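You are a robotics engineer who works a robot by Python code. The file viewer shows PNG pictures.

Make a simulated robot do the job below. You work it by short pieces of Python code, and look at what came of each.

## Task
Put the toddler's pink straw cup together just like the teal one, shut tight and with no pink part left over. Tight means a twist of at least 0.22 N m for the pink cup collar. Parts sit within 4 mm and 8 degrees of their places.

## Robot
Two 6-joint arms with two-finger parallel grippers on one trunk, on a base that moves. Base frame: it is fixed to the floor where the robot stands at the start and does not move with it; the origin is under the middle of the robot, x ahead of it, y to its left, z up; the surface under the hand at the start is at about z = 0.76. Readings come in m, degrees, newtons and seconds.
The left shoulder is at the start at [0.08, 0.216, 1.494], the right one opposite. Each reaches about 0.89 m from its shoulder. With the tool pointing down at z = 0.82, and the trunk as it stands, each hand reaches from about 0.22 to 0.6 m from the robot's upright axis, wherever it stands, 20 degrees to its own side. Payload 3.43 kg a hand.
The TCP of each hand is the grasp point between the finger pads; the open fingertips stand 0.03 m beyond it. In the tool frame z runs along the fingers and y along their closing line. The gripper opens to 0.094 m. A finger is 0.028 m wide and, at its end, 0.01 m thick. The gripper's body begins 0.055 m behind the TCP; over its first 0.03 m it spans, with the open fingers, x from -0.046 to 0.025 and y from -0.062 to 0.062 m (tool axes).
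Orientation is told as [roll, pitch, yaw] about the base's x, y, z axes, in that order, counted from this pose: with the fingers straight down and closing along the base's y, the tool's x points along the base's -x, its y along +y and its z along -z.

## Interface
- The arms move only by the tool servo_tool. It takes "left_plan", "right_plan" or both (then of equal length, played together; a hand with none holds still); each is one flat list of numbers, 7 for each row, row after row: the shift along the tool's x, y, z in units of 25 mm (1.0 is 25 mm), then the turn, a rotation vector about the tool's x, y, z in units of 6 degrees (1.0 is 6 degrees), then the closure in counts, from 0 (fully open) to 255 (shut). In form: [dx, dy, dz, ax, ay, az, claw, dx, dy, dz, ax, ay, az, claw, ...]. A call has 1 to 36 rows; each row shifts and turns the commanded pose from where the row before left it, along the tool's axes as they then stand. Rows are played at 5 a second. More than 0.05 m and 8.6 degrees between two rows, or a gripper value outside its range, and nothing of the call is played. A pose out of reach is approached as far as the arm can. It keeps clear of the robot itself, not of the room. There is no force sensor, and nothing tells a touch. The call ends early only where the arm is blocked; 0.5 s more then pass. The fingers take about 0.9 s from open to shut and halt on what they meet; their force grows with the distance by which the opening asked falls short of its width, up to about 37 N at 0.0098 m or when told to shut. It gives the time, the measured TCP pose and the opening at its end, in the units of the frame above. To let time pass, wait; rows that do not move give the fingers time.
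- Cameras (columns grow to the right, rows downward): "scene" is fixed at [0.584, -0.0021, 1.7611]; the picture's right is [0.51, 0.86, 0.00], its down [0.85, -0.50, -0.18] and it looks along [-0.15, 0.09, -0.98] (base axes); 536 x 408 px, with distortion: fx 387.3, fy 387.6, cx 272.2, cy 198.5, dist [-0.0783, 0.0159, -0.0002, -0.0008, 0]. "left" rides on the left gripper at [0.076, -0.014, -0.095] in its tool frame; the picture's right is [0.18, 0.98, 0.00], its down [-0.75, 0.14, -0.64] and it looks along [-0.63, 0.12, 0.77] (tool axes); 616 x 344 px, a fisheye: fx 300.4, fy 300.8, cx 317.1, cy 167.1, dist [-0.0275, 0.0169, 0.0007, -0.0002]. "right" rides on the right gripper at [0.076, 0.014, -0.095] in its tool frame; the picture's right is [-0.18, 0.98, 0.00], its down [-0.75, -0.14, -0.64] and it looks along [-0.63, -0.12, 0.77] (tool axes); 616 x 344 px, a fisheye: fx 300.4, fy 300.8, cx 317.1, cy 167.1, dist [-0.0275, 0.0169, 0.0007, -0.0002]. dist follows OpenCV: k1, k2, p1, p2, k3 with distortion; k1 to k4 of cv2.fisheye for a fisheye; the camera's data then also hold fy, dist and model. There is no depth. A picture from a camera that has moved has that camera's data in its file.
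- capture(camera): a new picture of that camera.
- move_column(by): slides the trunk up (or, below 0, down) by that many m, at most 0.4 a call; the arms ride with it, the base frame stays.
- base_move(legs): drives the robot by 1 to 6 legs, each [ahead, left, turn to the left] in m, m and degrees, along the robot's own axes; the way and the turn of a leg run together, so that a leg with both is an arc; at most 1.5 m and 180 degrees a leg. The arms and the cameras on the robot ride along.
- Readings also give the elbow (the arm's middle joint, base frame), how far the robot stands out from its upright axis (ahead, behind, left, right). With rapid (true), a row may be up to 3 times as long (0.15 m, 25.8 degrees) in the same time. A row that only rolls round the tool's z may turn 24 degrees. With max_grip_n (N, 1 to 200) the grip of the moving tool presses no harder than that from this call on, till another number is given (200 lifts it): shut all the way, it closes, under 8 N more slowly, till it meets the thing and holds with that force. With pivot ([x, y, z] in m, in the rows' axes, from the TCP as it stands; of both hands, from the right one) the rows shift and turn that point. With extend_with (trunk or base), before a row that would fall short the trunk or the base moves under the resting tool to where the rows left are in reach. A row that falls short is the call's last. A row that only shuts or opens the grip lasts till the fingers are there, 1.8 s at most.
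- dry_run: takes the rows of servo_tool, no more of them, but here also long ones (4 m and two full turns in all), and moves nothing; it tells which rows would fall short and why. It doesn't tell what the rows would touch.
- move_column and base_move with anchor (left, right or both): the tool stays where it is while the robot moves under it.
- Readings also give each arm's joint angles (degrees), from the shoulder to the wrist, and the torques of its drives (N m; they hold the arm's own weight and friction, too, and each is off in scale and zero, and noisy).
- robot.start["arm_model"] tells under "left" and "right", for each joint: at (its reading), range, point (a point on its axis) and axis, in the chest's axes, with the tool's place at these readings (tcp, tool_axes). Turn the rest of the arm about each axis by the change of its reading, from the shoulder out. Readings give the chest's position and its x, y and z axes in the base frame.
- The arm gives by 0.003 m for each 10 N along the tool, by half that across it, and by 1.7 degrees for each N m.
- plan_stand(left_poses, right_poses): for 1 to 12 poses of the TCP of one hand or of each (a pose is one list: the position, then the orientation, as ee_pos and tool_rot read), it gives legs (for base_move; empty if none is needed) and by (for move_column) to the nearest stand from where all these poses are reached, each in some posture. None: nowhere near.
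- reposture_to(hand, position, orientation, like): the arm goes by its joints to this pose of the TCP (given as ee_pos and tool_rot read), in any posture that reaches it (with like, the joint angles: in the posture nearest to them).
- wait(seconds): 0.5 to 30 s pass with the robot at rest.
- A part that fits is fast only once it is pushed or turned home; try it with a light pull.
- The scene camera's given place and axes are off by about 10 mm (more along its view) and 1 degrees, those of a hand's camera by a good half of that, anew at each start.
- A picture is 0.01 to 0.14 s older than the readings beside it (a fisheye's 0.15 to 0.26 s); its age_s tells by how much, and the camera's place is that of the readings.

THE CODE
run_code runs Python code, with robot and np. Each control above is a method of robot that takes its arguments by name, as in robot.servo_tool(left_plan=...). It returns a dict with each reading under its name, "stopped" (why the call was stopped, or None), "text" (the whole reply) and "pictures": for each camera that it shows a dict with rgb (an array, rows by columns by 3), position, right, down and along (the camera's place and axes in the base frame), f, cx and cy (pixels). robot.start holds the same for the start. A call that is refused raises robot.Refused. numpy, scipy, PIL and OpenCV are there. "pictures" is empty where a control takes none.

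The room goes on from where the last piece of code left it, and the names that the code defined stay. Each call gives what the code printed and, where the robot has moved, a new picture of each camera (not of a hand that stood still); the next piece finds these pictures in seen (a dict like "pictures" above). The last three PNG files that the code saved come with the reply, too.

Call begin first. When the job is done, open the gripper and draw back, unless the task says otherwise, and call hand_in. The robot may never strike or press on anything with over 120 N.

Request:
begin()

```text
The code runs in /workdir/runs/start0.
t: 0.0
left_ee_pos: [0.5314, 0.295, 1.0566]
left_tool_rot: [0.0, -0.1, -0.1]
left_width: 0.0939
left_joint angles: [9.7, 19.2, 0.0, 95.3, 0.0, -114.5, -9.7]
left_joint torques: [-0.08, 9.07, 0.6, 8.13, -0.1, 0.0, -0.06]
left_elbow: [0.2325, 0.2421, 1.1624]
right_ee_pos: [0.4819, -0.1176, 1.0133]
right_tool_rot: [0.0, 0.0, -0.1]
right_width: 0.094
right_joint angles: [-13.8, 10.5, 0.0, 99.7, 0.0, -110.2, 13.7]
right_joint torques: [0.86, 11.09, 0.56, 5.79, 0.06, -0.18, 0.17]
right_elbow: [0.1797, -0.1881, 1.1418]
trunk travel left (down, up): [-0.825, 0.015]
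robot x, y, heading: [-0.001, -0.0023, 0.0]
stands out: [0.578, 0.332, 0.355, 0.304]
chest position: [0.0006, 0.0, 1.4934]
chest axes: [[1.0, 0.0, -0.0002], [0.0, 1.0, 0.0], [0.0002, 0.0, 1.0]]
at 0 s; pictures: scene, right, left
```

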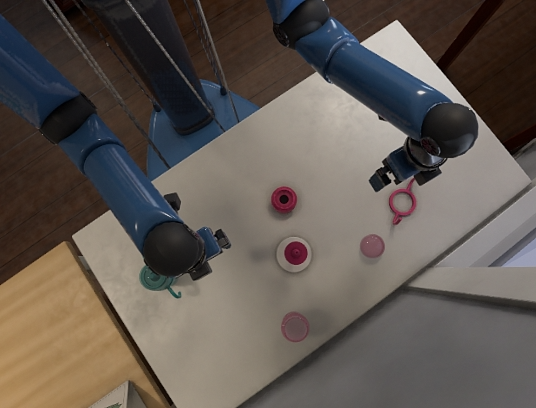

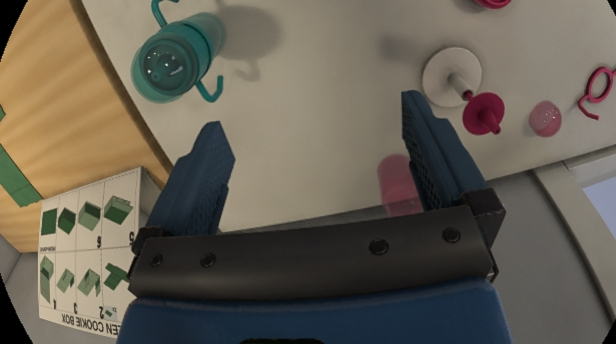

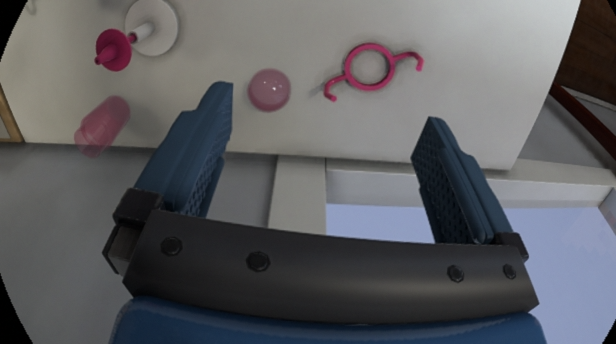

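```python
import cv2, os
from PIL import Image
print(robot.start.keys())
P=robot.start['pictures']
for k,v in P.items():
    print(k,{a:b for a,b in v.items() if a!='rgb'})
def sv(name,img,s=1,box=None):
    if box is not None:
        img=img[box[1]:box[3],box[0]:box[2]]
    im=cv2.resize(img,None,fx=s,fy=s,interpolation=cv2.INTER_CUBIC)
    Image.fromarray(im).save(name)
sv('a.png',P['scene']['rgb'],4,(120,150,440,360))
sv('b.png',P['right']['rgb'],2.5)
sv('c.png',P['left']['rgb'],2.5)
print(robot.start['arm_model'])
```

```text
dict_keys(['stopped', 'text', 't', 'left_ee_pos', 'left_tool_rot', 'left_width', 'left_joint angles', 'left_joint torques', 'left_elbow', 'right_ee_pos', 'right_tool_rot', 'right_width', 'right_joint angles', 'right_joint torques', 'right_elbow', 'trunk travel left (down, up)', 'robot x, y, heading', 'stands out', 'chest position', 'chest axes', 'pictures', 'arm_model'])
scene {'position': array([ 0.584 , -0.0021,  1.7611]), 'right': array([0.5074, 0.8617, 0.    ]), 'down': array([ 0.8483, -0.4995, -0.1759]), 'along': array([-0.1516,  0.0892, -0.9844]), 'f': 387.3, 'cx': 272.2, 'cy': 198.5, 'fy': 387.6, 'dist': array([-0.0783,  0.0159, -0.0002, -0.0008,  0.    ]), 'model': 'radial', 'age_s': 0.132}
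right {'position': array([ 0.4052, -0.1033,  1.109 ]), 'right': array([ 1.838e-01,  9.829e-01, -9.000e-04]), 'down': array([ 0.7537, -0.1404,  0.6421]), 'along': array([ 0.6309, -0.1187, -0.7666]), 'f': 300.4, 'cx': 317.1, 'cy': 167.1, 'fy': 300.8, 'dist': array([-0.0275,  0.0169,  0.0007, -0.0002]), 'model': 'fisheye', 'age_s': 0.188}
left {'position': array([0.4556, 0.2791, 1.1512]), 'right': array([-0.184 ,  0.9829,  0.001 ]), 'down': array([0.7542, 0.1406, 0.6415]), 'along': array([ 0.6304,  0.1188, -0.7672]), 'f': 300.4, 'cx': 317.1, 'cy': 167.1, 'fy': 300.8, 'dist': array([-0.0275,  0.0169,  0.0007, -0.0002]), 'model': 'fisheye', 'age_s': 0.178}
{'left': {'at': [9.73, 19.18, 0.0, 95.34, 0.0, -114.52, -9.73], 'range': [[-107.0, 107.0], [-66.0, 124.0], [0.0, 0.0], [2.0, 147.0], [-164.0, 164.0], [-115.0, 115.0], [-172.0, 172.0]], 'point': [[0.0796, 0.2156, 0.1021], [0.0797, 0.2156, 0.0002], [0.1149, 0.2216, -0.1024], [0.2316, 0.2416, -0.3299], [0.3378, 0.2599, -0.3214], [0.5314, 0.2931, -0.2317], [0.5315, 0.2931, -0.3017]], 'axis': [[-0.0002, 0.0, 1.0], [0.1691, -0.9856, 0.0], [0.0, 0.0, 0.0], [0.1691, -0.9856, 0.0], [-0.8966, -0.1538, -0.4152], [0.1691, -0.9856, 0.0], [-0.0003, -0.0001, 1.0]], 'slides': [False, False, False, False, False, False, False], 'tcp': [0.5315, 0.2931, -0.4367], 'tool_axes': [[-1.0, 0.0, -0.0003], [0.0, 1.0, 0.0001], [0.0003, 0.0001, -1.0]]}, 'right': {'at': [-13.75, 10.52, 0.0, 99.73, -0.02, -110.2, 13.71], 'range': [[-107.0, 107.0], [-66.0, 124.0], [0.0, 0.0], [2.0, 147.0], [-164.0, 164.0], [-115.0, 115.0], [-172.0, 172.0]], 'point': [[0.0796, -0.2157, 0.1021], [0.0797, -0.2157, 0.0002], [0.099, -0.211, -0.1067], [0.1794, -0.1913, -0.3493], [0.2844, -0.1656, -0.3489], [0.4812, -0.1174, -0.2741], [0.4813, -0.1174, -0.3441]], 'axis': [[0.0002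, 0.0, -1.0], [0.2378, -0.9713, 0.0], [0.0, 0.0, 0.0], [0.2378, -0.9713, 0.0], [0.9112, 0.223, 0.3463], [0.2376, -0.9714, 0.0004], [0.0012, -0.0001, -1.0]], 'slides': [False, False, False, False, False, False, False], 'tcp': [0.4814, -0.1174, -0.4791], 'tool_axes': [[-1.0, -0.0006, -0.0012], [-0.0006, 1.0, -0.0001], [0.0012, -0.0001, -1.0]]}}
at 0 s; pictures: a.png, b.png, c.png
```

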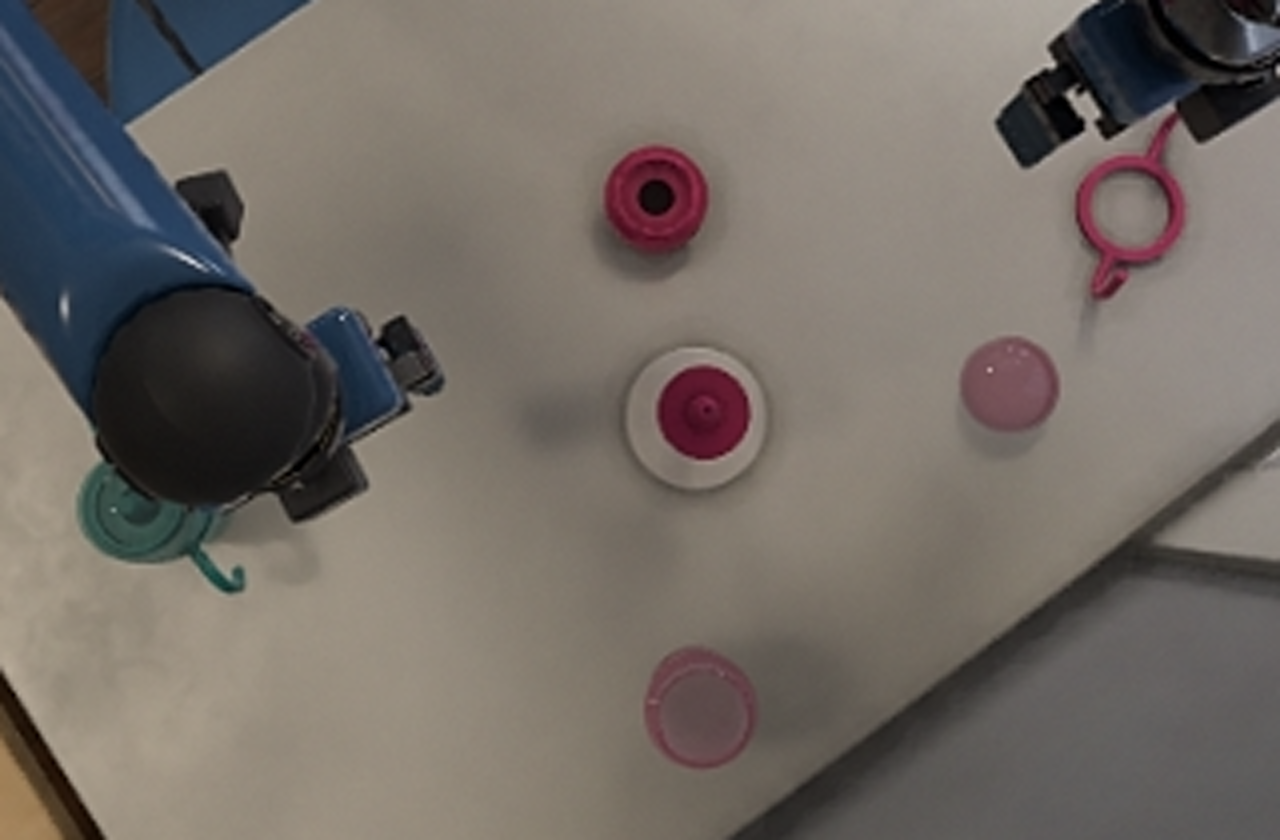

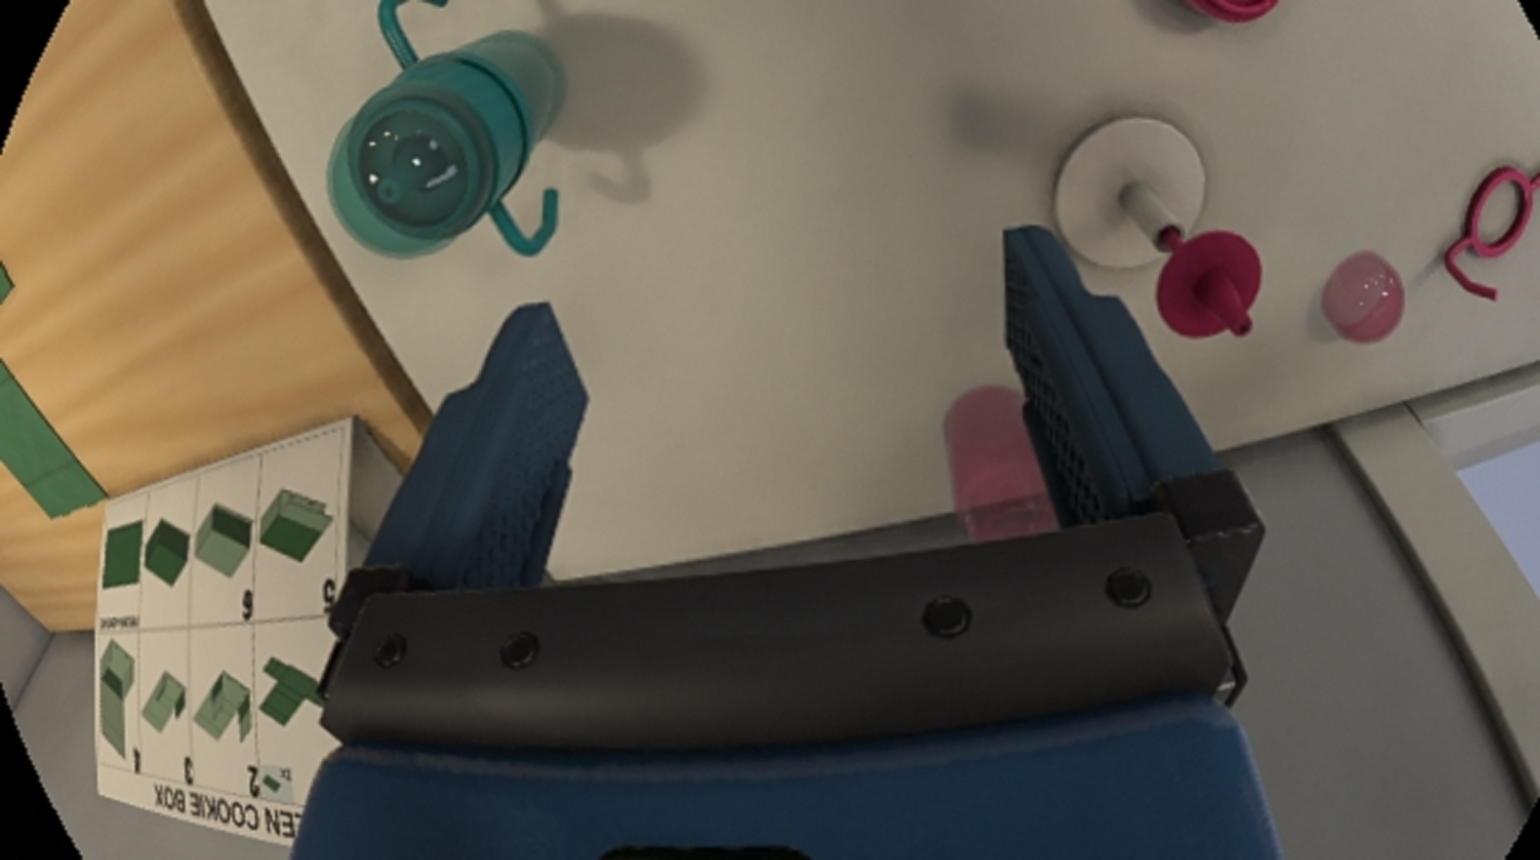

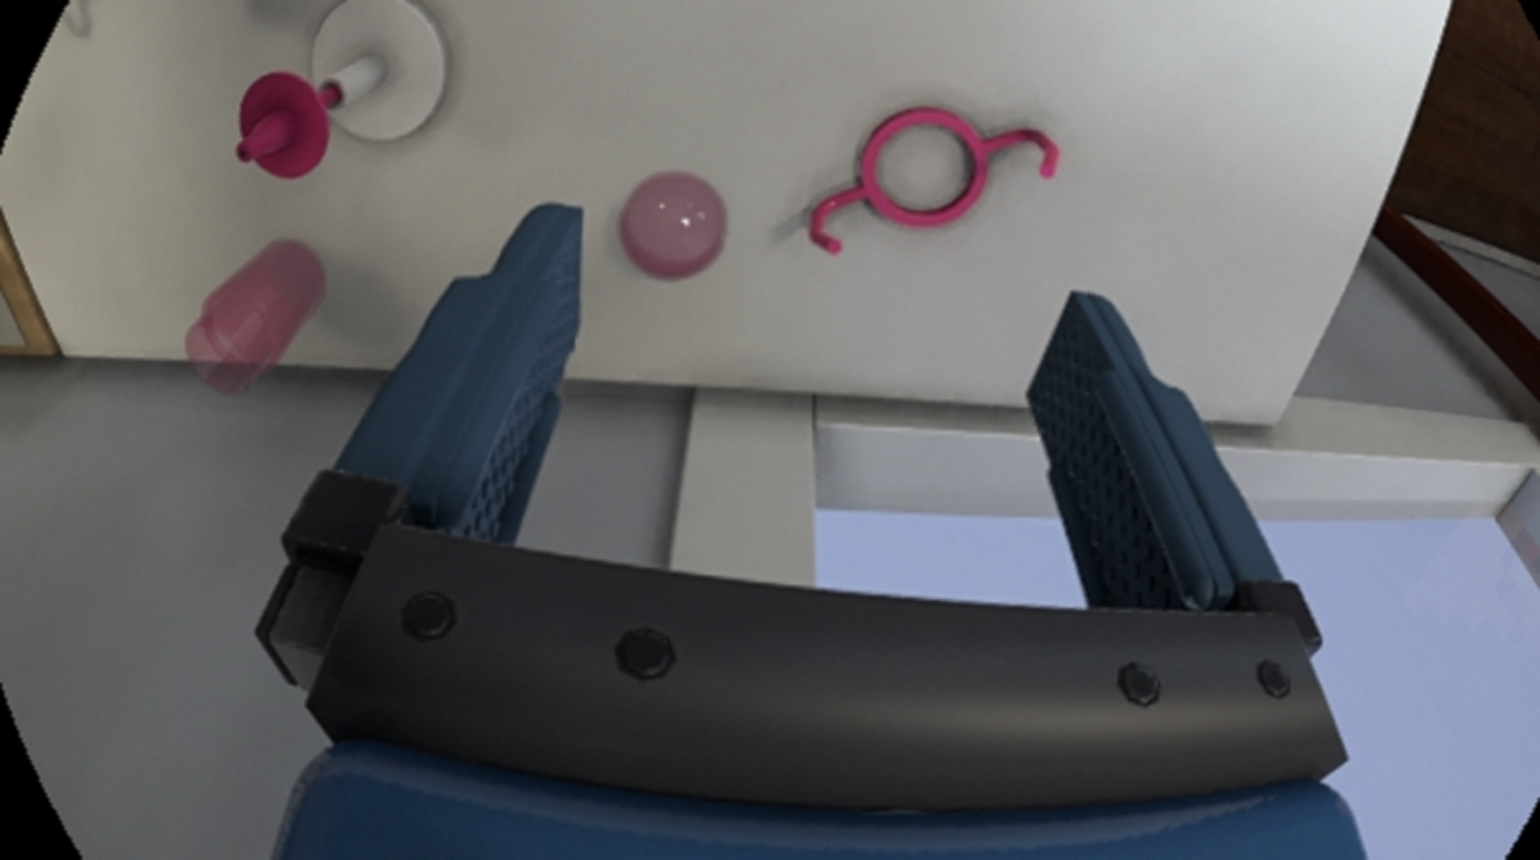

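```python
from scipy.spatial.transform import Rotation as Rot
import time
R0=np.diag([-1.,1.,-1.])
def rpy2R(r): return Rot.from_euler('xyz',r,degrees=True).as_matrix()@R0
def R2rpy(R): return Rot.from_matrix(R@R0.T).as_euler('xyz',degrees=True)
def KD(c):
    K=np.array([[c['f'],0,c['cx']],[0,c.get('fy',c['f']),c['cy']],[0,0,1.]])
    return K,np.array(c['dist'],float)
def camR(c): return np.stack([c['right'],c['down'],c['along']],1)
def ray(c,uv):
    K,D=KD(c); p=np.array(uv,float).reshape(-1,1,2)
    if c['model']=='fisheye': n=cv2.fisheye.undistortPoints(p,K,D.reshape(4,1))
    else: n=cv2.undistortPoints(p,K,D)
    n=n.reshape(-1,2); d=np.c_[n,np.ones(len(n))]@camR(c).T
    d/=np.linalg.norm(d,axis=1,keepdims=True)
    return d if np.ndim(uv)>1 else d[0]
def proj(c,X):
    K,D=KD(c); Xa=np.array(X,float).reshape(-1,3); q=(Xa-c['position'])@camR(c)
    if c['model']=='fisheye':
        r=np.hypot(q[:,0],q[:,1]); th=np.arctan2(r,q[:,2])
        td=th*(1+D[0]*th**2+D[1]*th**4+D[2]*th**6+D[3]*th**8)
        s=td/np.maximum(r,1e-12)
        u=np.c_[K[0,0]*q[:,0]*s+K[0,2],K[1,1]*q[:,1]*s+K[1,2]]
    else:
        u=cv2.projectPoints(q.reshape(-1,1,3),np.zeros(3),np.zeros(3),K,D)[0].reshape(-1,2)
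    return u if np.ndim(X)>1 else u[0]
def onz(c,uv,z):
    d=ray(c,uv); 
    if d.ndim==1: return c['position']+d*(z-c['position'][2])/d[2]
    return c['position']+d*((z-c['position'][2])/d[:,2])[:,None]
def tri(obs):
    A=np.zeros((3,3));b=np.zeros(3)
    for c,uv in obs:
        d=ray(c,uv);M=np.eye(3)-np.outer(d,d);A+=M;b+=M@c['position']
    X=np.linalg.solve(A,b)
    return X,[np.round(proj(c,X)-np.array(uv),1) for c,uv in obs]
np.set_printoptions(precision=4,suppress=True,linewidth=150)
S,Rr,L=P['scene'],P['right'],P['left']
print('stand base',tri([(S,(294,254.5)),(Rr,(452,77)),(L,(152,25))]))
print('straw tip',tri([(S,(296.5,252)),(Rr,(497,131)),(L,(97.5,61))]))
print('straw disc',tri([(S,(296,253)),(Rr,(483.5,113.5)),(L,(113.5,50))]))
print('cap',tri([(S,(372.5,246)),(Rr,(545,119)),(L,(269,90))]))
print('ring',tri([(S,(402.5,202)),(Rr,(600,84)),(L,(369.5,67))]))
print('collar',onz(S,(284,200),0.78))
print('cup top',onz(S,(295.5,329),0.87),'bottom', onz(L,(116,110),0.76))
print('teal', tri([(S,(153,277)),(Rr,(155,76))]))
```

```text
stand base (array([0.5773, 0.0569, 0.7436]), [array([-3.6, -0.8]), array([ 2.1, -2.2]), array([2.1, 6.1])])
straw tip (array([0.5776, 0.0558, 0.8809]), [array([-3.7, -0.1]), array([ 3.3, -1.7]), array([3.1, 5.2])])
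straw disc (array([0.5779, 0.056 , 0.846 ]), [array([-3.8, -0.4]), array([ 2.8, -1.3]), array([3.1, 5.3])])
cap (array([0.6658, 0.2477, 0.7441]), [array([-2.6, -0.5]), array([ 0.1, -2.5]), array([1.8, 6.2])])
ring (array([0.6069, 0.3885, 0.7339]), [array([-2.1, -1.7]), array([-0.9, -2.5]), array([0.6, 7.5])])
collar [0.4517 0.111  0.78  ]
cup top [ 0.727  -0.0261  0.87  ] bottom [ 0.7144 -0.0258  0.76  ]
teal (array([ 0.4636, -0.2456,  0.8948]), [array([-3.1, -0.9]), array([7.3, 2.7])])
at 0 s; pictures: none, as the robot has not moved
```

```python
ST=dict(robot.start)
CL={'left':0,'right':0}
LOG=[]
def upd(r):
    for k,v in r.items():
        if k!='pictures': ST[k]=v
    return r
def pose(h): return np.array(ST[h+'_ee_pos'],float),rpy2R(ST[h+'_tool_rot'])
def rows_between(p0,Ra,p1,Rb,claw,v=0.025,w=6.0,n=None):
    rv=Rot.from_matrix(Ra.T@Rb).as_rotvec(); ang=np.degrees(np.linalg.norm(rv))
    if n is None: n=max(1,int(np.ceil(max(np.linalg.norm(p1-p0)/v,ang/w))))
    rows=[];R=Ra.copy();dR=Rot.from_rotvec(rv/n).as_matrix()
    for i in range(n):
        d=R.T@((p1-p0)/n)
        rows.append(list(d/0.025)+list(np.degrees(rv/n)/6)+[claw]); R=R@dR
    return rows
def plan(h,wps,v=0.025,w=6.0,claw=None,start=None):
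    p,R=pose(h) if start is None else start
    rows=[]
    for p1,R1 in wps:
        p1=p if p1 is None else np.array(p1,float)
        R1=R if R1 is None else (rpy2R(R1) if np.ndim(R1)==1 else R1)
        rows+=rows_between(p,R,p1,R1,CL[h] if claw is None else claw,v,w); p,R=p1,R1
    return rows
def flat(rows): return [float(x) for r in rows for x in r]
def show(h):
    print(h,'pos',np.array(ST[h+'_ee_pos']),'rot',ST[h+'_tool_rot'],'w',ST[h+'_width'],'q',ST[h+'_joint angles'],'t',ST['t'])
def play(h,rows,quiet=False,**kw):
    for i in range(0,len(rows),36):
        r=upd(robot.servo_tool(**{h+'_plan':flat(rows[i:i+36])},**kw))
        if r['stopped']:
            print('STOPPED',r['stopped']);break
    if not quiet: show(h)
    return r
def move(h,p=None,R=None,v=0.025,w=6.0,**kw): return play(h,plan(h,[(p,R)],v,w),**kw)
def dry(h,wps,start=None):
    rows=plan(h,wps,0.05,8.5,start=start)
    if len(rows)>36: rows=plan(h,wps,0.12,20,start=start)
    r=robot.dry_run(**{h+'_plan':flat(rows)}); print(r['text']); return r
VIEWS=[]
def cap(cam,tag=''):
    r=robot.capture(camera=cam); c=dict(r['pictures'][cam])
    if 'left_ee_pos' in r: upd(r)
    c['cam']=cam;c['tag']=tag
    if cam!='scene': c['tp'],c['tR']=pose(cam)
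    VIEWS.append(c); c['id']=len(VIEWS)-1
    return c
for k in ['scene','right','left']: cap(k,'start')
print(onz(S,[(72,237),(397,20),(530,182),(240,406)],0.75))
r=dry('right',[((0.33,-0.13,1.0),(0,-20,0)),((0.35,-0.23,0.9),(0,-45,0))])
print(r.keys())
```

```text
[[ 0.2479 -0.4218  0.75  ]
 [ 0.1529  0.6821  0.75  ]
 [ 0.7509  0.7286  0.75  ]
 [ 0.8367 -0.243   0.75  ]]
every row is in reach
dict_keys(['stopped', 'text', 'every row is in reach', 'pictures'])
at 0 s; pictures: scene
```

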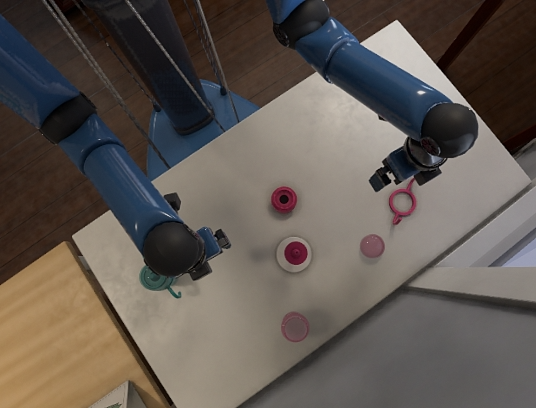

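```python
move('right',(0.33,-0.13,1.0),(0,-20,0))
c=cap('right')
move('right',(0.33,-0.235,0.9),(0,-45,0))
c=cap('right')
sv('a.png',c['rgb'],2.5)
```

```text
right pos [ 0.3299 -0.1291  1.0016] rot [-0.2, -19.8, -0.1] w 0.094 q [-25.8, -24.6, 0.0, 129.4, -8.7, -86.9, 24.9] t 1.9
right pos [ 0.3318 -0.2349  0.8992] rot [0.4, -45.5, -0.2] w 0.094 q [11.6, -36.0, 0.0, 107.6, 18.6, -28.0, -24.6] t 3.6
at 4 s; pictures: scene, right, a.png
```

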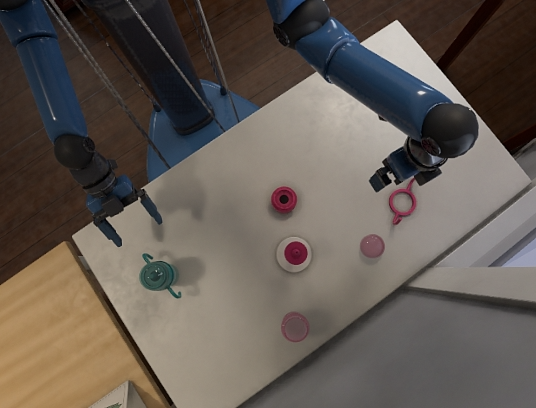

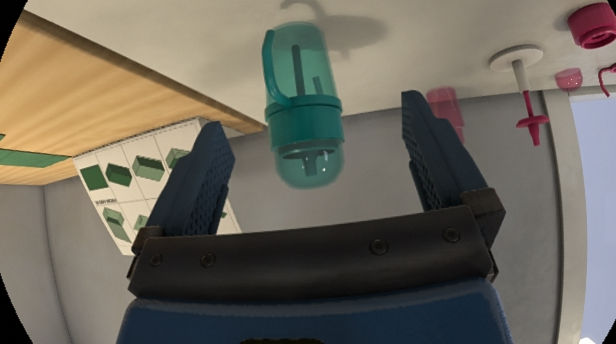

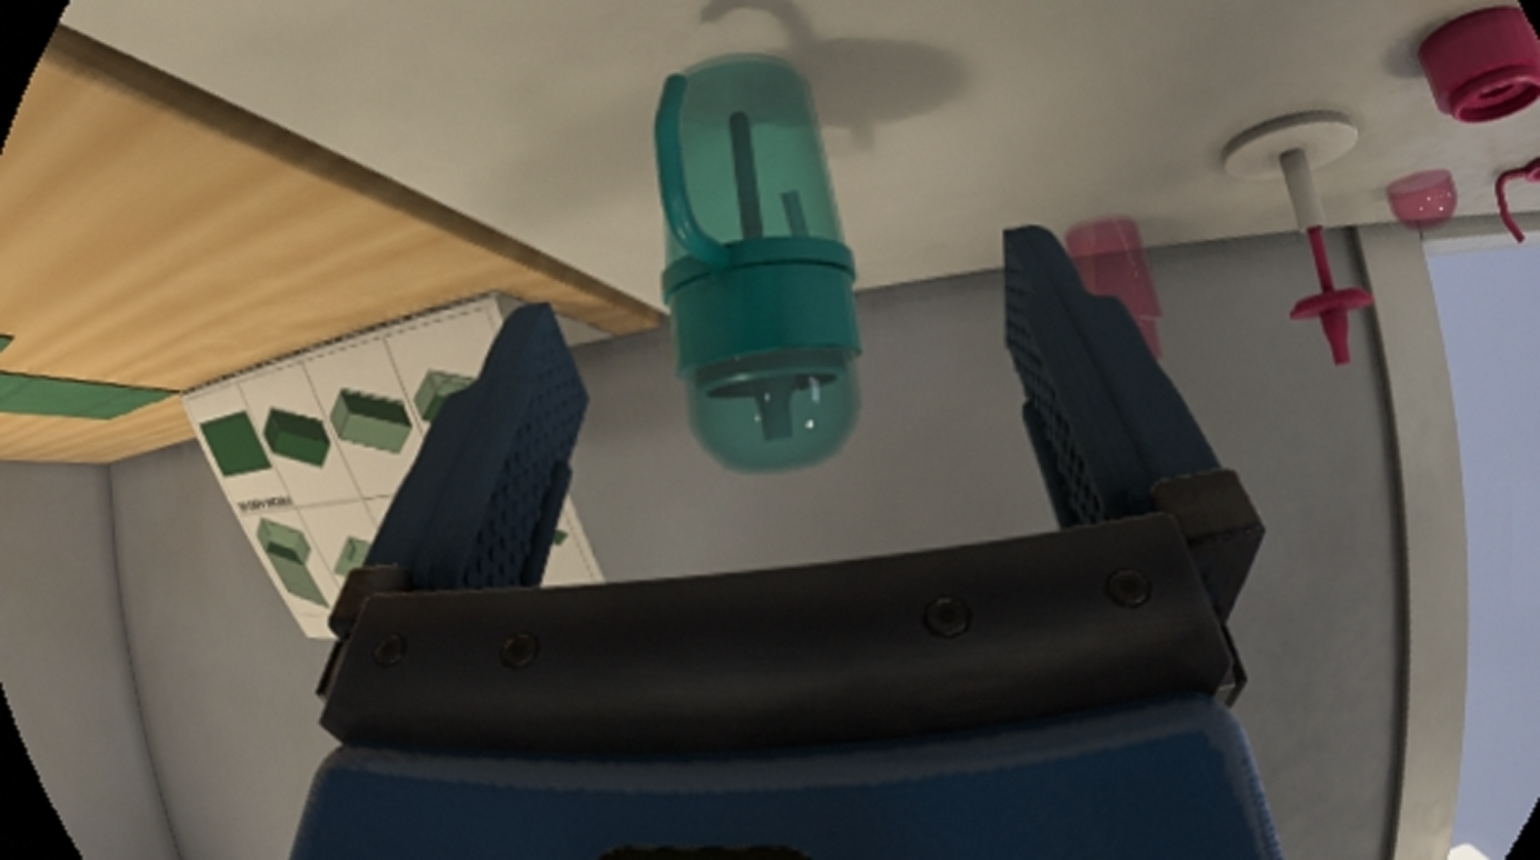

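```python
def planeview(c,org,ex,ey,xr,yr,ppm=5000,grid=0.01,gain=1.0,lab=True):
    # resample picture on plane org+a*ex+b*ey ; b up
    a=np.arange(xr[0],xr[1],1/ppm); b=np.arange(yr[1],yr[0],-1/ppm)
    A,B=np.meshgrid(a,b); X=np.array(org)+A[...,None]*np.array(ex)+B[...,None]*np.array(ey)
    u=proj(c,X.reshape(-1,3)).reshape(A.shape+(2,)).astype(np.float32)
    im=cv2.remap(c['rgb'],u[...,0],u[...,1],cv2.INTER_CUBIC)
    im=np.clip(im.astype(float)*gain,0,255).astype(np.uint8)
    if grid:
        ov=im.copy()
        for x in np.arange(np.ceil(xr[0]/grid),xr[1]/grid):
            px=int(round((x*grid-xr[0])*ppm)); cv2.line(ov,(px,0),(px,im.shape[0]),(255,255,0),1)
            if lab: cv2.putText(im,'%d'%round(x*grid*1000),(px+2,12),0,0.4,(255,255,255),1)
        for y in np.arange(np.ceil(yr[0]/grid),yr[1]/grid):
            py=int(round((yr[1]-y*grid)*ppm)); cv2.line(ov,(0,py),(im.shape[1],py),(255,255,0),1)
            if lab: cv2.putText(im,'%d'%round(y*grid*1000),(2,py-2),0,0.4,(255,255,255),1)
        im=(0.8*im+0.2*ov).astype(np.uint8)
    return im
def side(c,xy,zr=(0.74,0.94),hw=0.07,**kw):
    d=np.array([xy[0],xy[1],0])-c['position']; d[2]=0; d/=np.linalg.norm(d)
    ex=np.array([d[1],-d[0],0])
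    return planeview(c,(xy[0],xy[1],0),ex,(0,0,1),(-hw,hw),zr,**kw)
def top(c,xy,z,hw=0.07,**kw):
    # up=+x, right=-y
    return planeview(c,(xy[0],xy[1],z),(0,-1,0),(1,0,0),(-hw,hw),(-hw,hw),**kw)
def save(n,*ims):
    H=max(i.shape[0] for i in ims)
    Image.fromarray(np.hstack([np.pad(i,((0,H-i.shape[0]),(0,4),(0,0))) for i in ims])).save(n)
c1=c
move('right',(0.37,-0.235,0.875),(0,-45,0))
c2=cap('right')
save('a.png',side(c1,(0.464,-0.245),gain=1.5),side(c2,(0.464,-0.245),gain=1.5))
```

```text
right pos [ 0.3684 -0.236   0.8742] rot [0.1, -44.8, 0.3] w 0.094 q [8.4, -28.8, 0.0, 99.9, 13.5, -27.3, -18.2] t 4.6
at 5 s; pictures: scene, right, a.png
```

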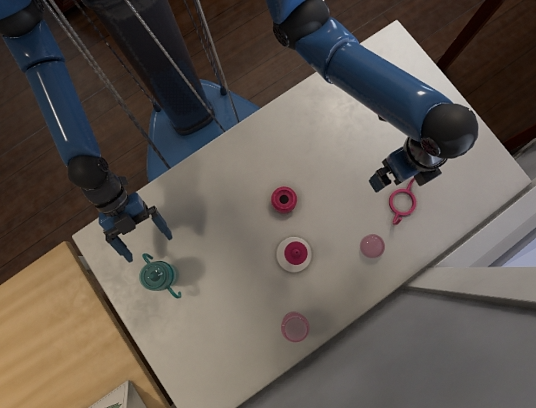

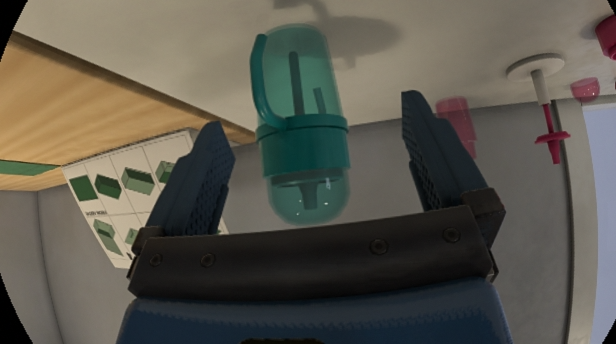

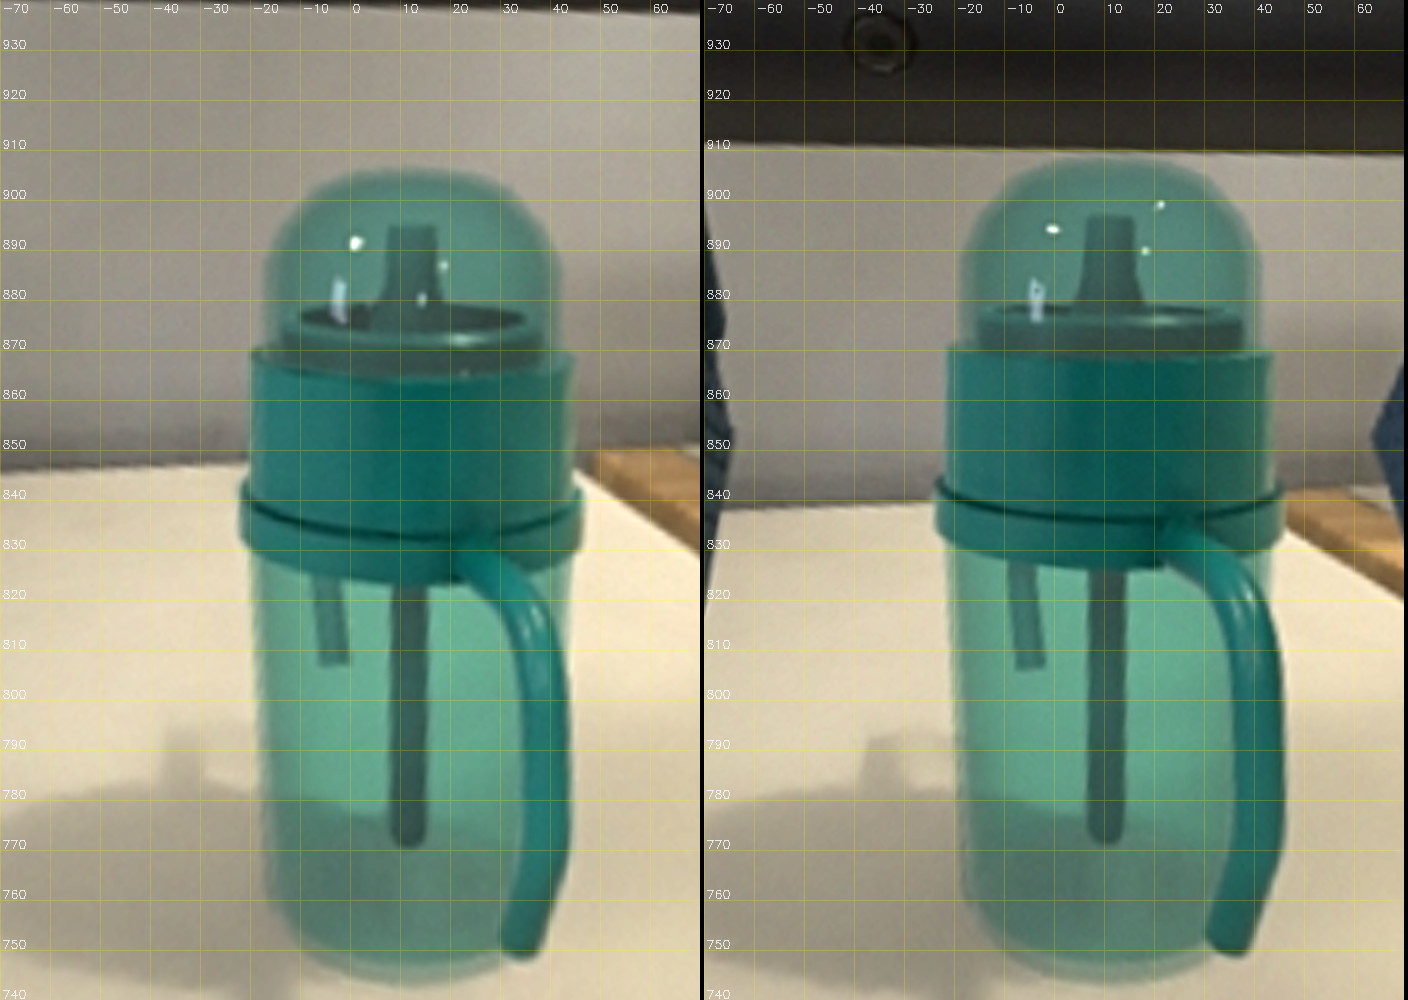

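```python
CAMT={}
for h in ['left','right']:
    c=[v for v in VIEWS if v['cam']==h][0]
    CAMT[h]=(c['tR'].T@(c['position']-c['tp']), c['tR'].T@camR(c))
    print(h,CAMT[h])
def lookpose(h,target,dist,rpy,uv=(317,105)):
    R=rpy2R(rpy); t,Rc=CAMT[h]
    n=np.array([(uv[0]-317.1)/300.4,(uv[1]-167.1)/300.8]); th=np.linalg.norm(n)
    d=np.r_[np.sin(th)*n/max(th,1e-9),np.cos(th)]
    return np.array(target)-R@(t+dist*Rc@d),R
p,R=lookpose('left',(0.607,0.388,0.76),0.22,(0,0,0)); print(p)
dry('left',[(p,R)])
p,R=lookpose('left',(0.607,0.388,0.78),0.22,(0,-40,0)); print(p)
dry('left',[(p,R)])
```

```text
left (array([ 0.0756, -0.016 , -0.0947]), array([[ 0.1857, -0.7551, -0.6289],
       [ 0.9826,  0.1419,  0.1199],
       [-0.0013, -0.6402,  0.7683]]))
right (array([ 0.0767,  0.0142, -0.0957]), array([[-0.1821, -0.7539, -0.6311],
       [ 0.9832, -0.1391, -0.1176],
       [ 0.0009, -0.6421,  0.7666]]))
[0.5812 0.3847 0.8596]
every row is in reach
[0.5233 0.3847 0.8397]
every row is in reach
at 5 s; pictures: scene
```

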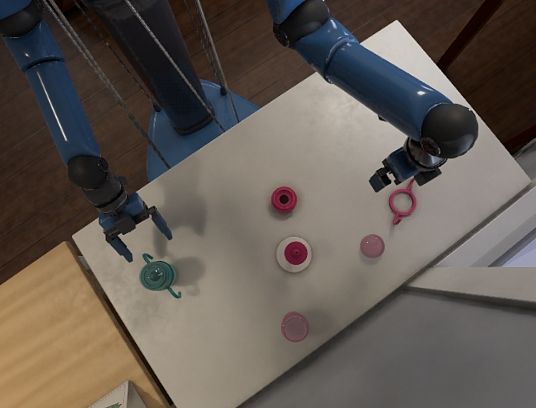

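```python
def rest(): upd(robot.wait(seconds=0.5))
move('left',(0.56,0.385,0.92),(0,0,0)); rest(); a=cap('left','ring top')
move('left',(0.50,0.385,0.85),(0,-40,0)); rest(); b=cap('left','ring side')
move('left',(0.52,0.26,0.84),(0,-40,0)); rest(); c=cap('left','cap side')
for v in VIEWS:
    if v['cam']!='scene':
        print(v['cam'],v['tR'].T@(v['position']-v['tp']), np.degrees(Rot.from_matrix(CAMT[v['cam']][1].T@v['tR'].T@camR(v)).as_rotvec()))
save('a.png',top(a,(0.607,0.388),0.76,hw=0.09),side(b,(0.607,0.388),zr=(0.72,0.86),hw=0.09))
save('b.png',side(c,(0.666,0.248),zr=(0.72,0.86),hw=0.06),side(c,(0.607,0.388),zr=(0.72,0.86),hw=0.09))
```

```text
left pos [0.5614 0.3842 0.9212] rot [-0.1, -0.1, -0.1] w 0.0939 q [19.3, 26.8, 0.0, 59.0, 0.0, -85.8, -19.3] t 6.5
left pos [0.4988 0.3864 0.8479] rot [0.0, -40.0, 0.3] w 0.0939 q [30.5, 0.4, 0.0, 73.1, 29.4, -41.4, -46.9] t 8.7
left pos [0.52   0.2602 0.8412] rot [0.0, -39.7, -0.1] w 0.0939 q [8.2, -2.6, 0.0, 75.0, 9.7, -33.2, -14.5] t 10.9
right [ 0.0767  0.0142 -0.0957] [-0.  0.  0.]
left [ 0.0756 -0.016  -0.0947] [ 0. -0. -0.]
right [ 0.0786  0.0142 -0.0954] [-0.0953  0.1042  0.0557]
right [ 0.0764  0.0133 -0.0955] [0.0857 0.0349 0.0817]
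right [ 0.0757  0.0142 -0.0965] [ 0.0185 -0.1341  0.0393]
left [ 0.0752 -0.0145 -0.0951] [-0.0154 -0.0772 -0.0881]
left [ 0.0747 -0.0139 -0.0952] [-0.2199 -0.3155  0.0126]
left [ 0.0755 -0.0141 -0.0947] [-0.3228 -0.1236  0.0206]
at 11 s; pictures: scene, left, a.png, b.png
```

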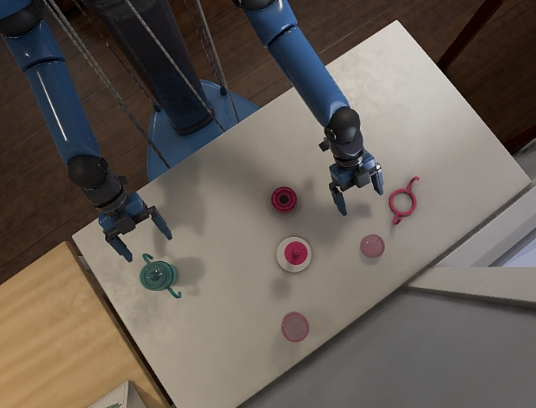

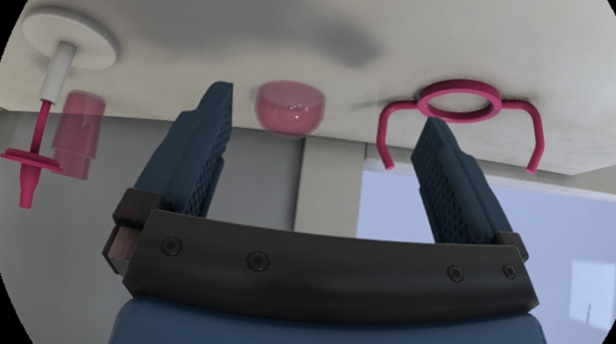

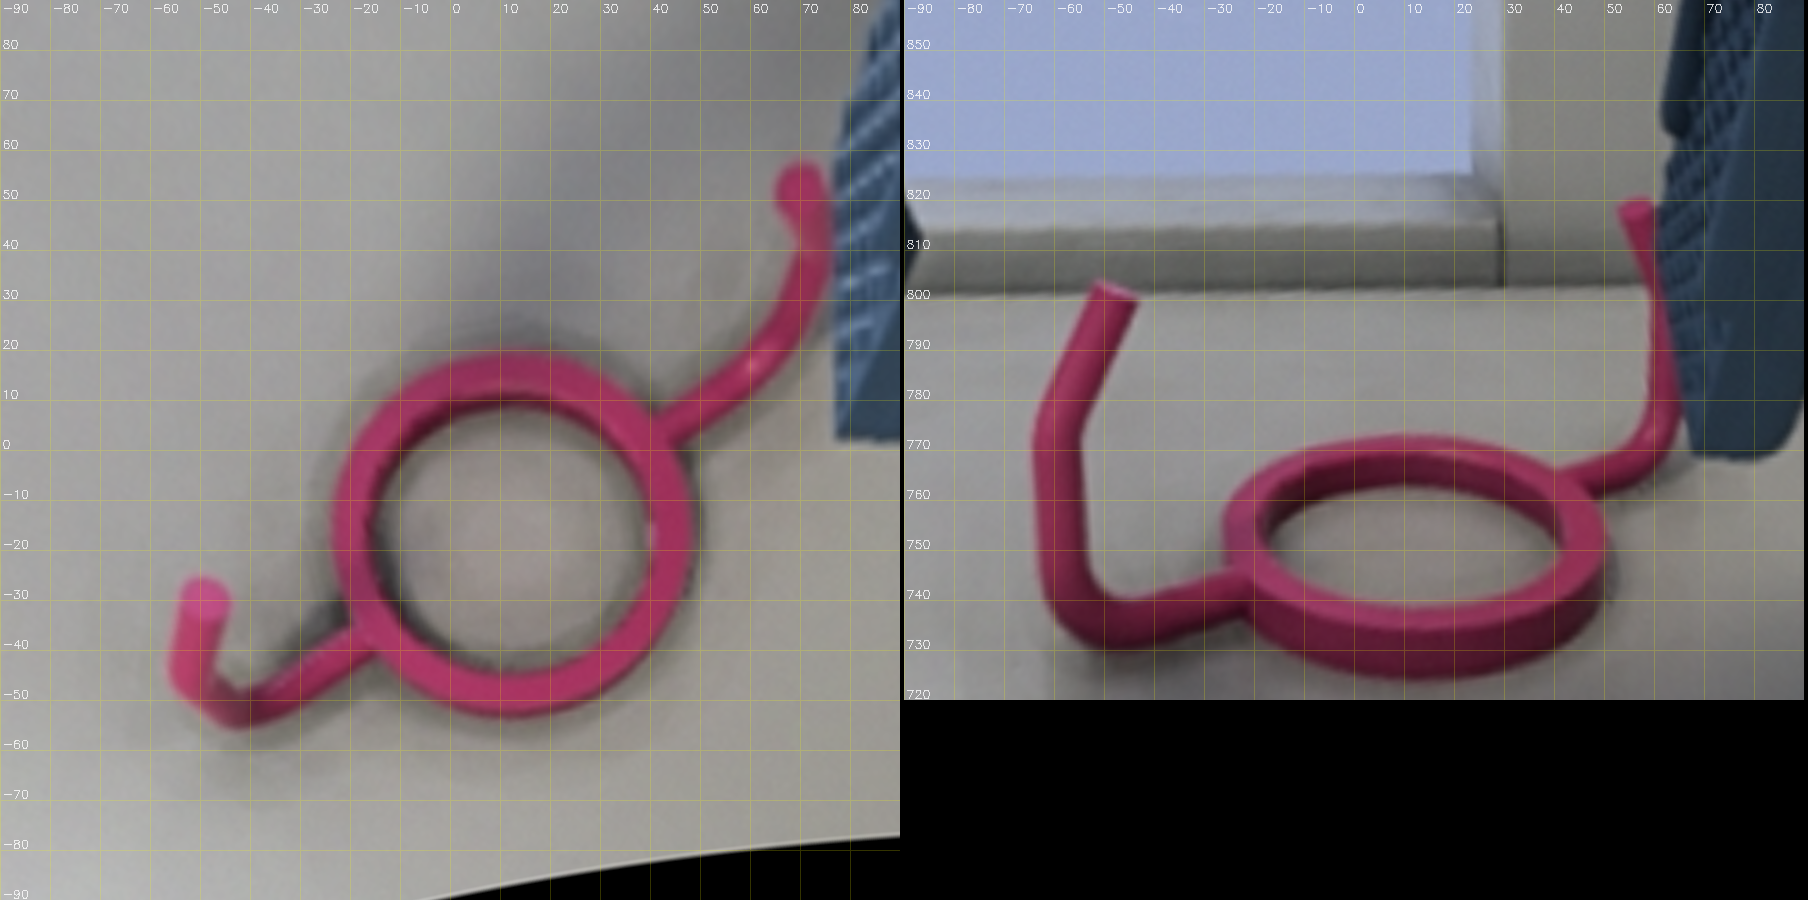

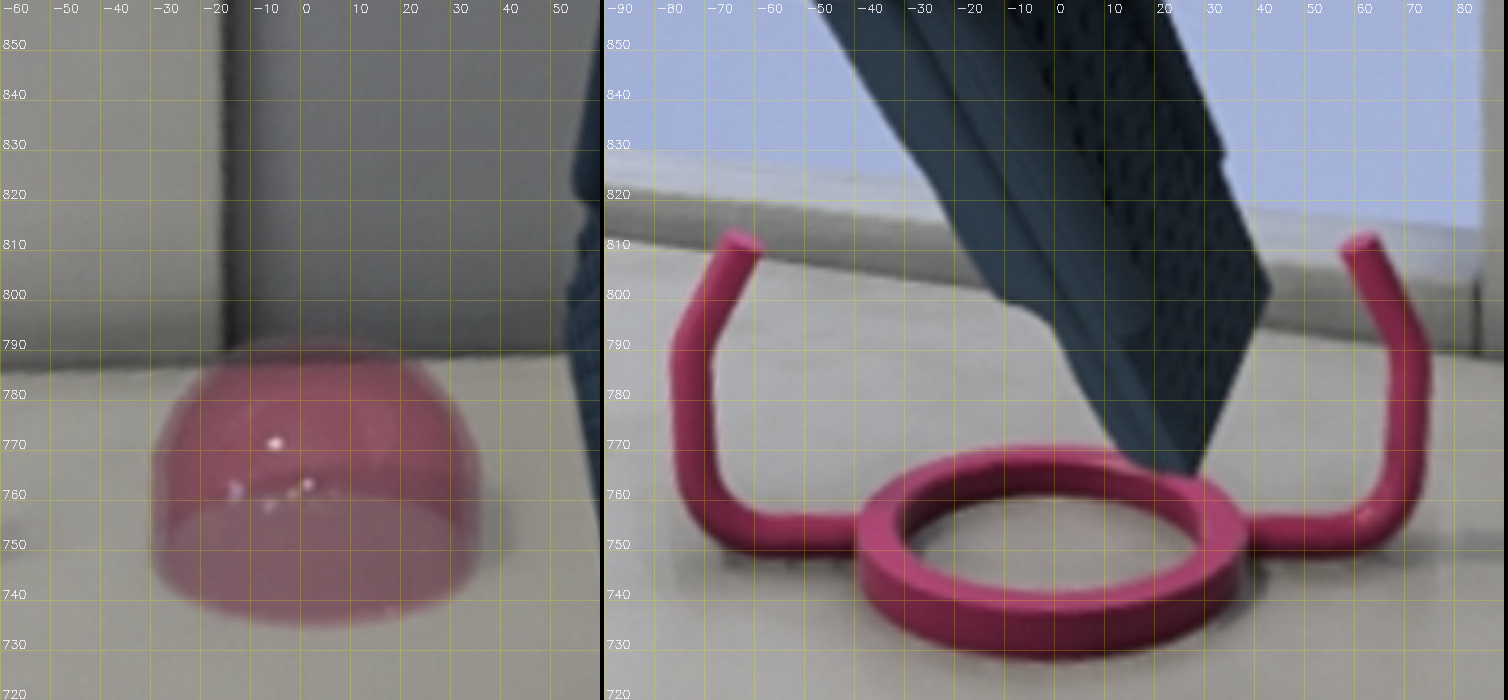

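```python
def goview(h,p,rpy,tag=''):
    r=move(h,p,rpy,v=0.03,w=7); rest(); return cap(h,tag)
wps=[((0.5,0.24,0.96),(0,-30,-40)),((0.52,0.17,0.96),(0,-10,-50)),((0.50,0.15,0.96),(0,0,0)),((0.40,0.14,0.92),(0,-5,0)),((0.36,0.16,0.87),(0,-35,-20))]
dry('left',wps)
vs=[goview('left',*w) for w in wps]
Image.fromarray(np.vstack([np.hstack([vs[0]['rgb'],vs[1]['rgb']]),np.hstack([vs[2]['rgb'],vs[3]['rgb']])])).save('a.png')
save('b.png',top(vs[3],(0.452,0.111),0.785,hw=0.06,gain=1.5),side(vs[4],(0.452,0.111),zr=(0.72,0.84),hw=0.06,gain=1.5))
```

```text
every row is in reach
left pos [0.4973 0.2392 0.9614] rot [0.4, -30.2, -40.2] w 0.0939 q [14.9, -1.2, 0.0, 99.4, 24.5, -80.3, -55.3] t 13.0
left pos [0.521  0.1711 0.96  ] rot [0.2, -9.6, -50.3] w 0.0939 q [-2.6, 10.0, 0.0, 90.1, 7.1, -93.5, -46.9] t 14.8
left pos [0.4999 0.149  0.96  ] rot [-0.2, -0.2, 0.2] w 0.0939 q [-8.8, 11.0, 0.0, 89.1, 0.2, -99.9, 9.1] t 17.2
left pos [0.4    0.1415 0.9218] rot [-0.3, -4.6, 0.1] w 0.0939 q [-13.7, -7.0, 0.0, 103.2, -0.8, -91.6, 13.7] t 18.9
left pos [0.3604 0.16   0.8689] rot [0.1, -35.2, -20.2] w 0.0939 q [-5.4, -26.5, 0.0, 102.0, 12.5, -41.9, -21.5] t 20.9
at 21 s; pictures: scene, left, a.png, b.png
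```

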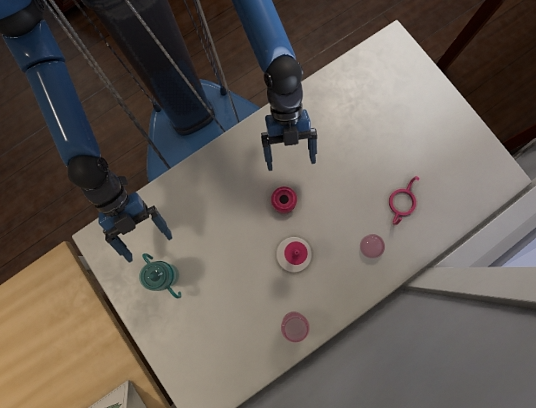

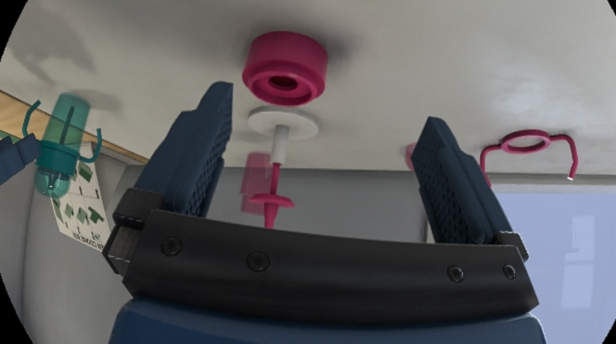

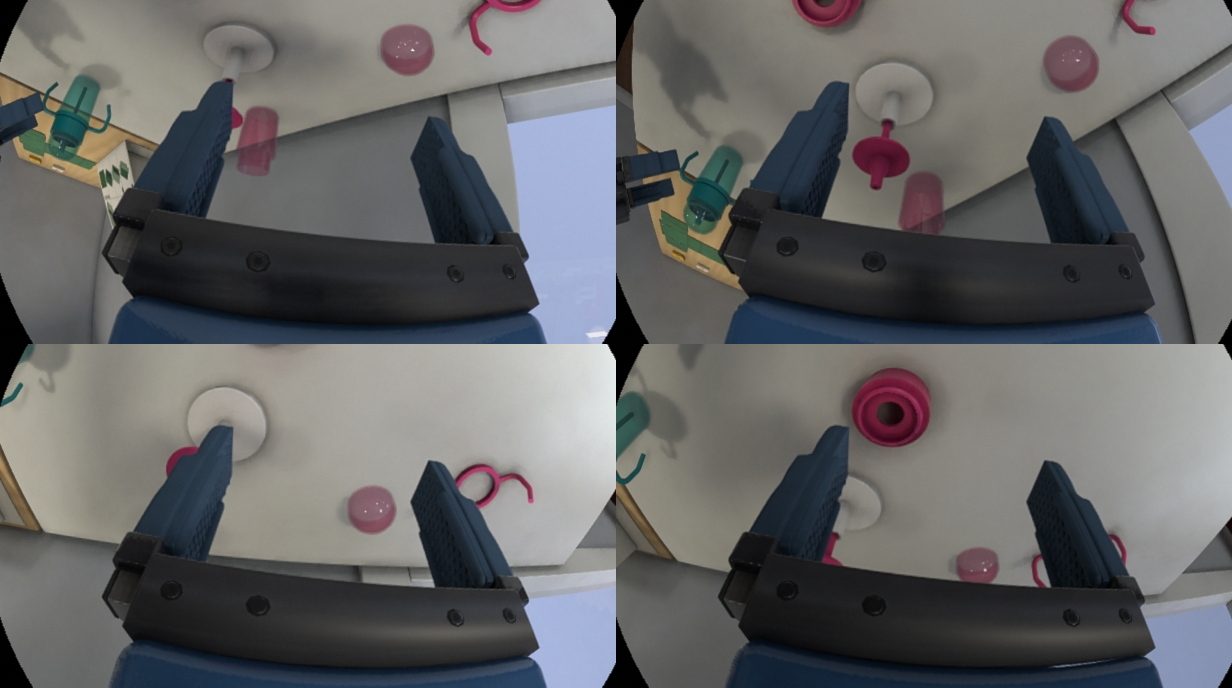

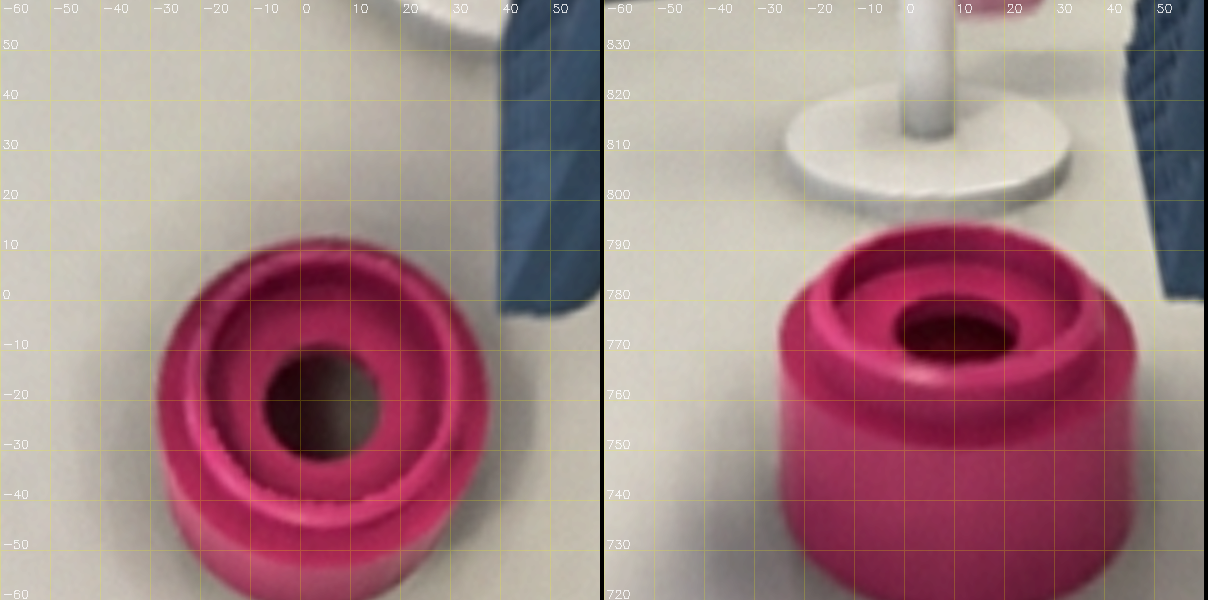

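```python
goview('left',(0.38,0.20,0.95),(0,-20,-30))
goview('left',(0.50,0.33,0.96),(0,0,30))
goview('left',(0.52,0.42,0.96),(0,-15,-40))
move('right',(0.32,-0.2,0.93),(0,-40,0))
wps=[((0.36,-0.05,0.96),(0,-20,40)),((0.40,0.06,0.94),(0,-5,20)),((0.50,0.02,0.96),(0,0,10)),((0.50,-0.04,0.93),(0,-30,45)),((0.58,-0.06,0.93),(0,-30,10)),((0.62,-0.08,0.88),(0,-45,20))]
dry('right',wps)
```

```text
left pos [0.3796 0.1974 0.9495] rot [-0.1, -19.7, -30.0] w 0.0939 q [3.9, -18.5, 0.0, 116.1, 11.0, -81.2, -34.1] t 22.7
left pos [0.5001 0.3305 0.9631] rot [-0.1, -0.2, 30.1] w 0.0939 q [15.5, 12.6, 0.0, 87.8, 0.1, -100.2, 14.6] t 25.5
left pos [0.5195 0.42   0.9601] rot [0.2, -14.7, -40.3] w 0.0939 q [30.6, 17.6, 0.0, 78.9, 13.8, -91.4, -69.9] t 28.6
right pos [ 0.3205 -0.2009  0.9323] rot [-0.3, -40.4, 0.0] w 0.094 q [-8.9, -38.2, 0.0, 117.0, -9.6, -39.3, 14.2] t 30.3
every row is in reach
at 30 s; pictures: scene, right, left
```

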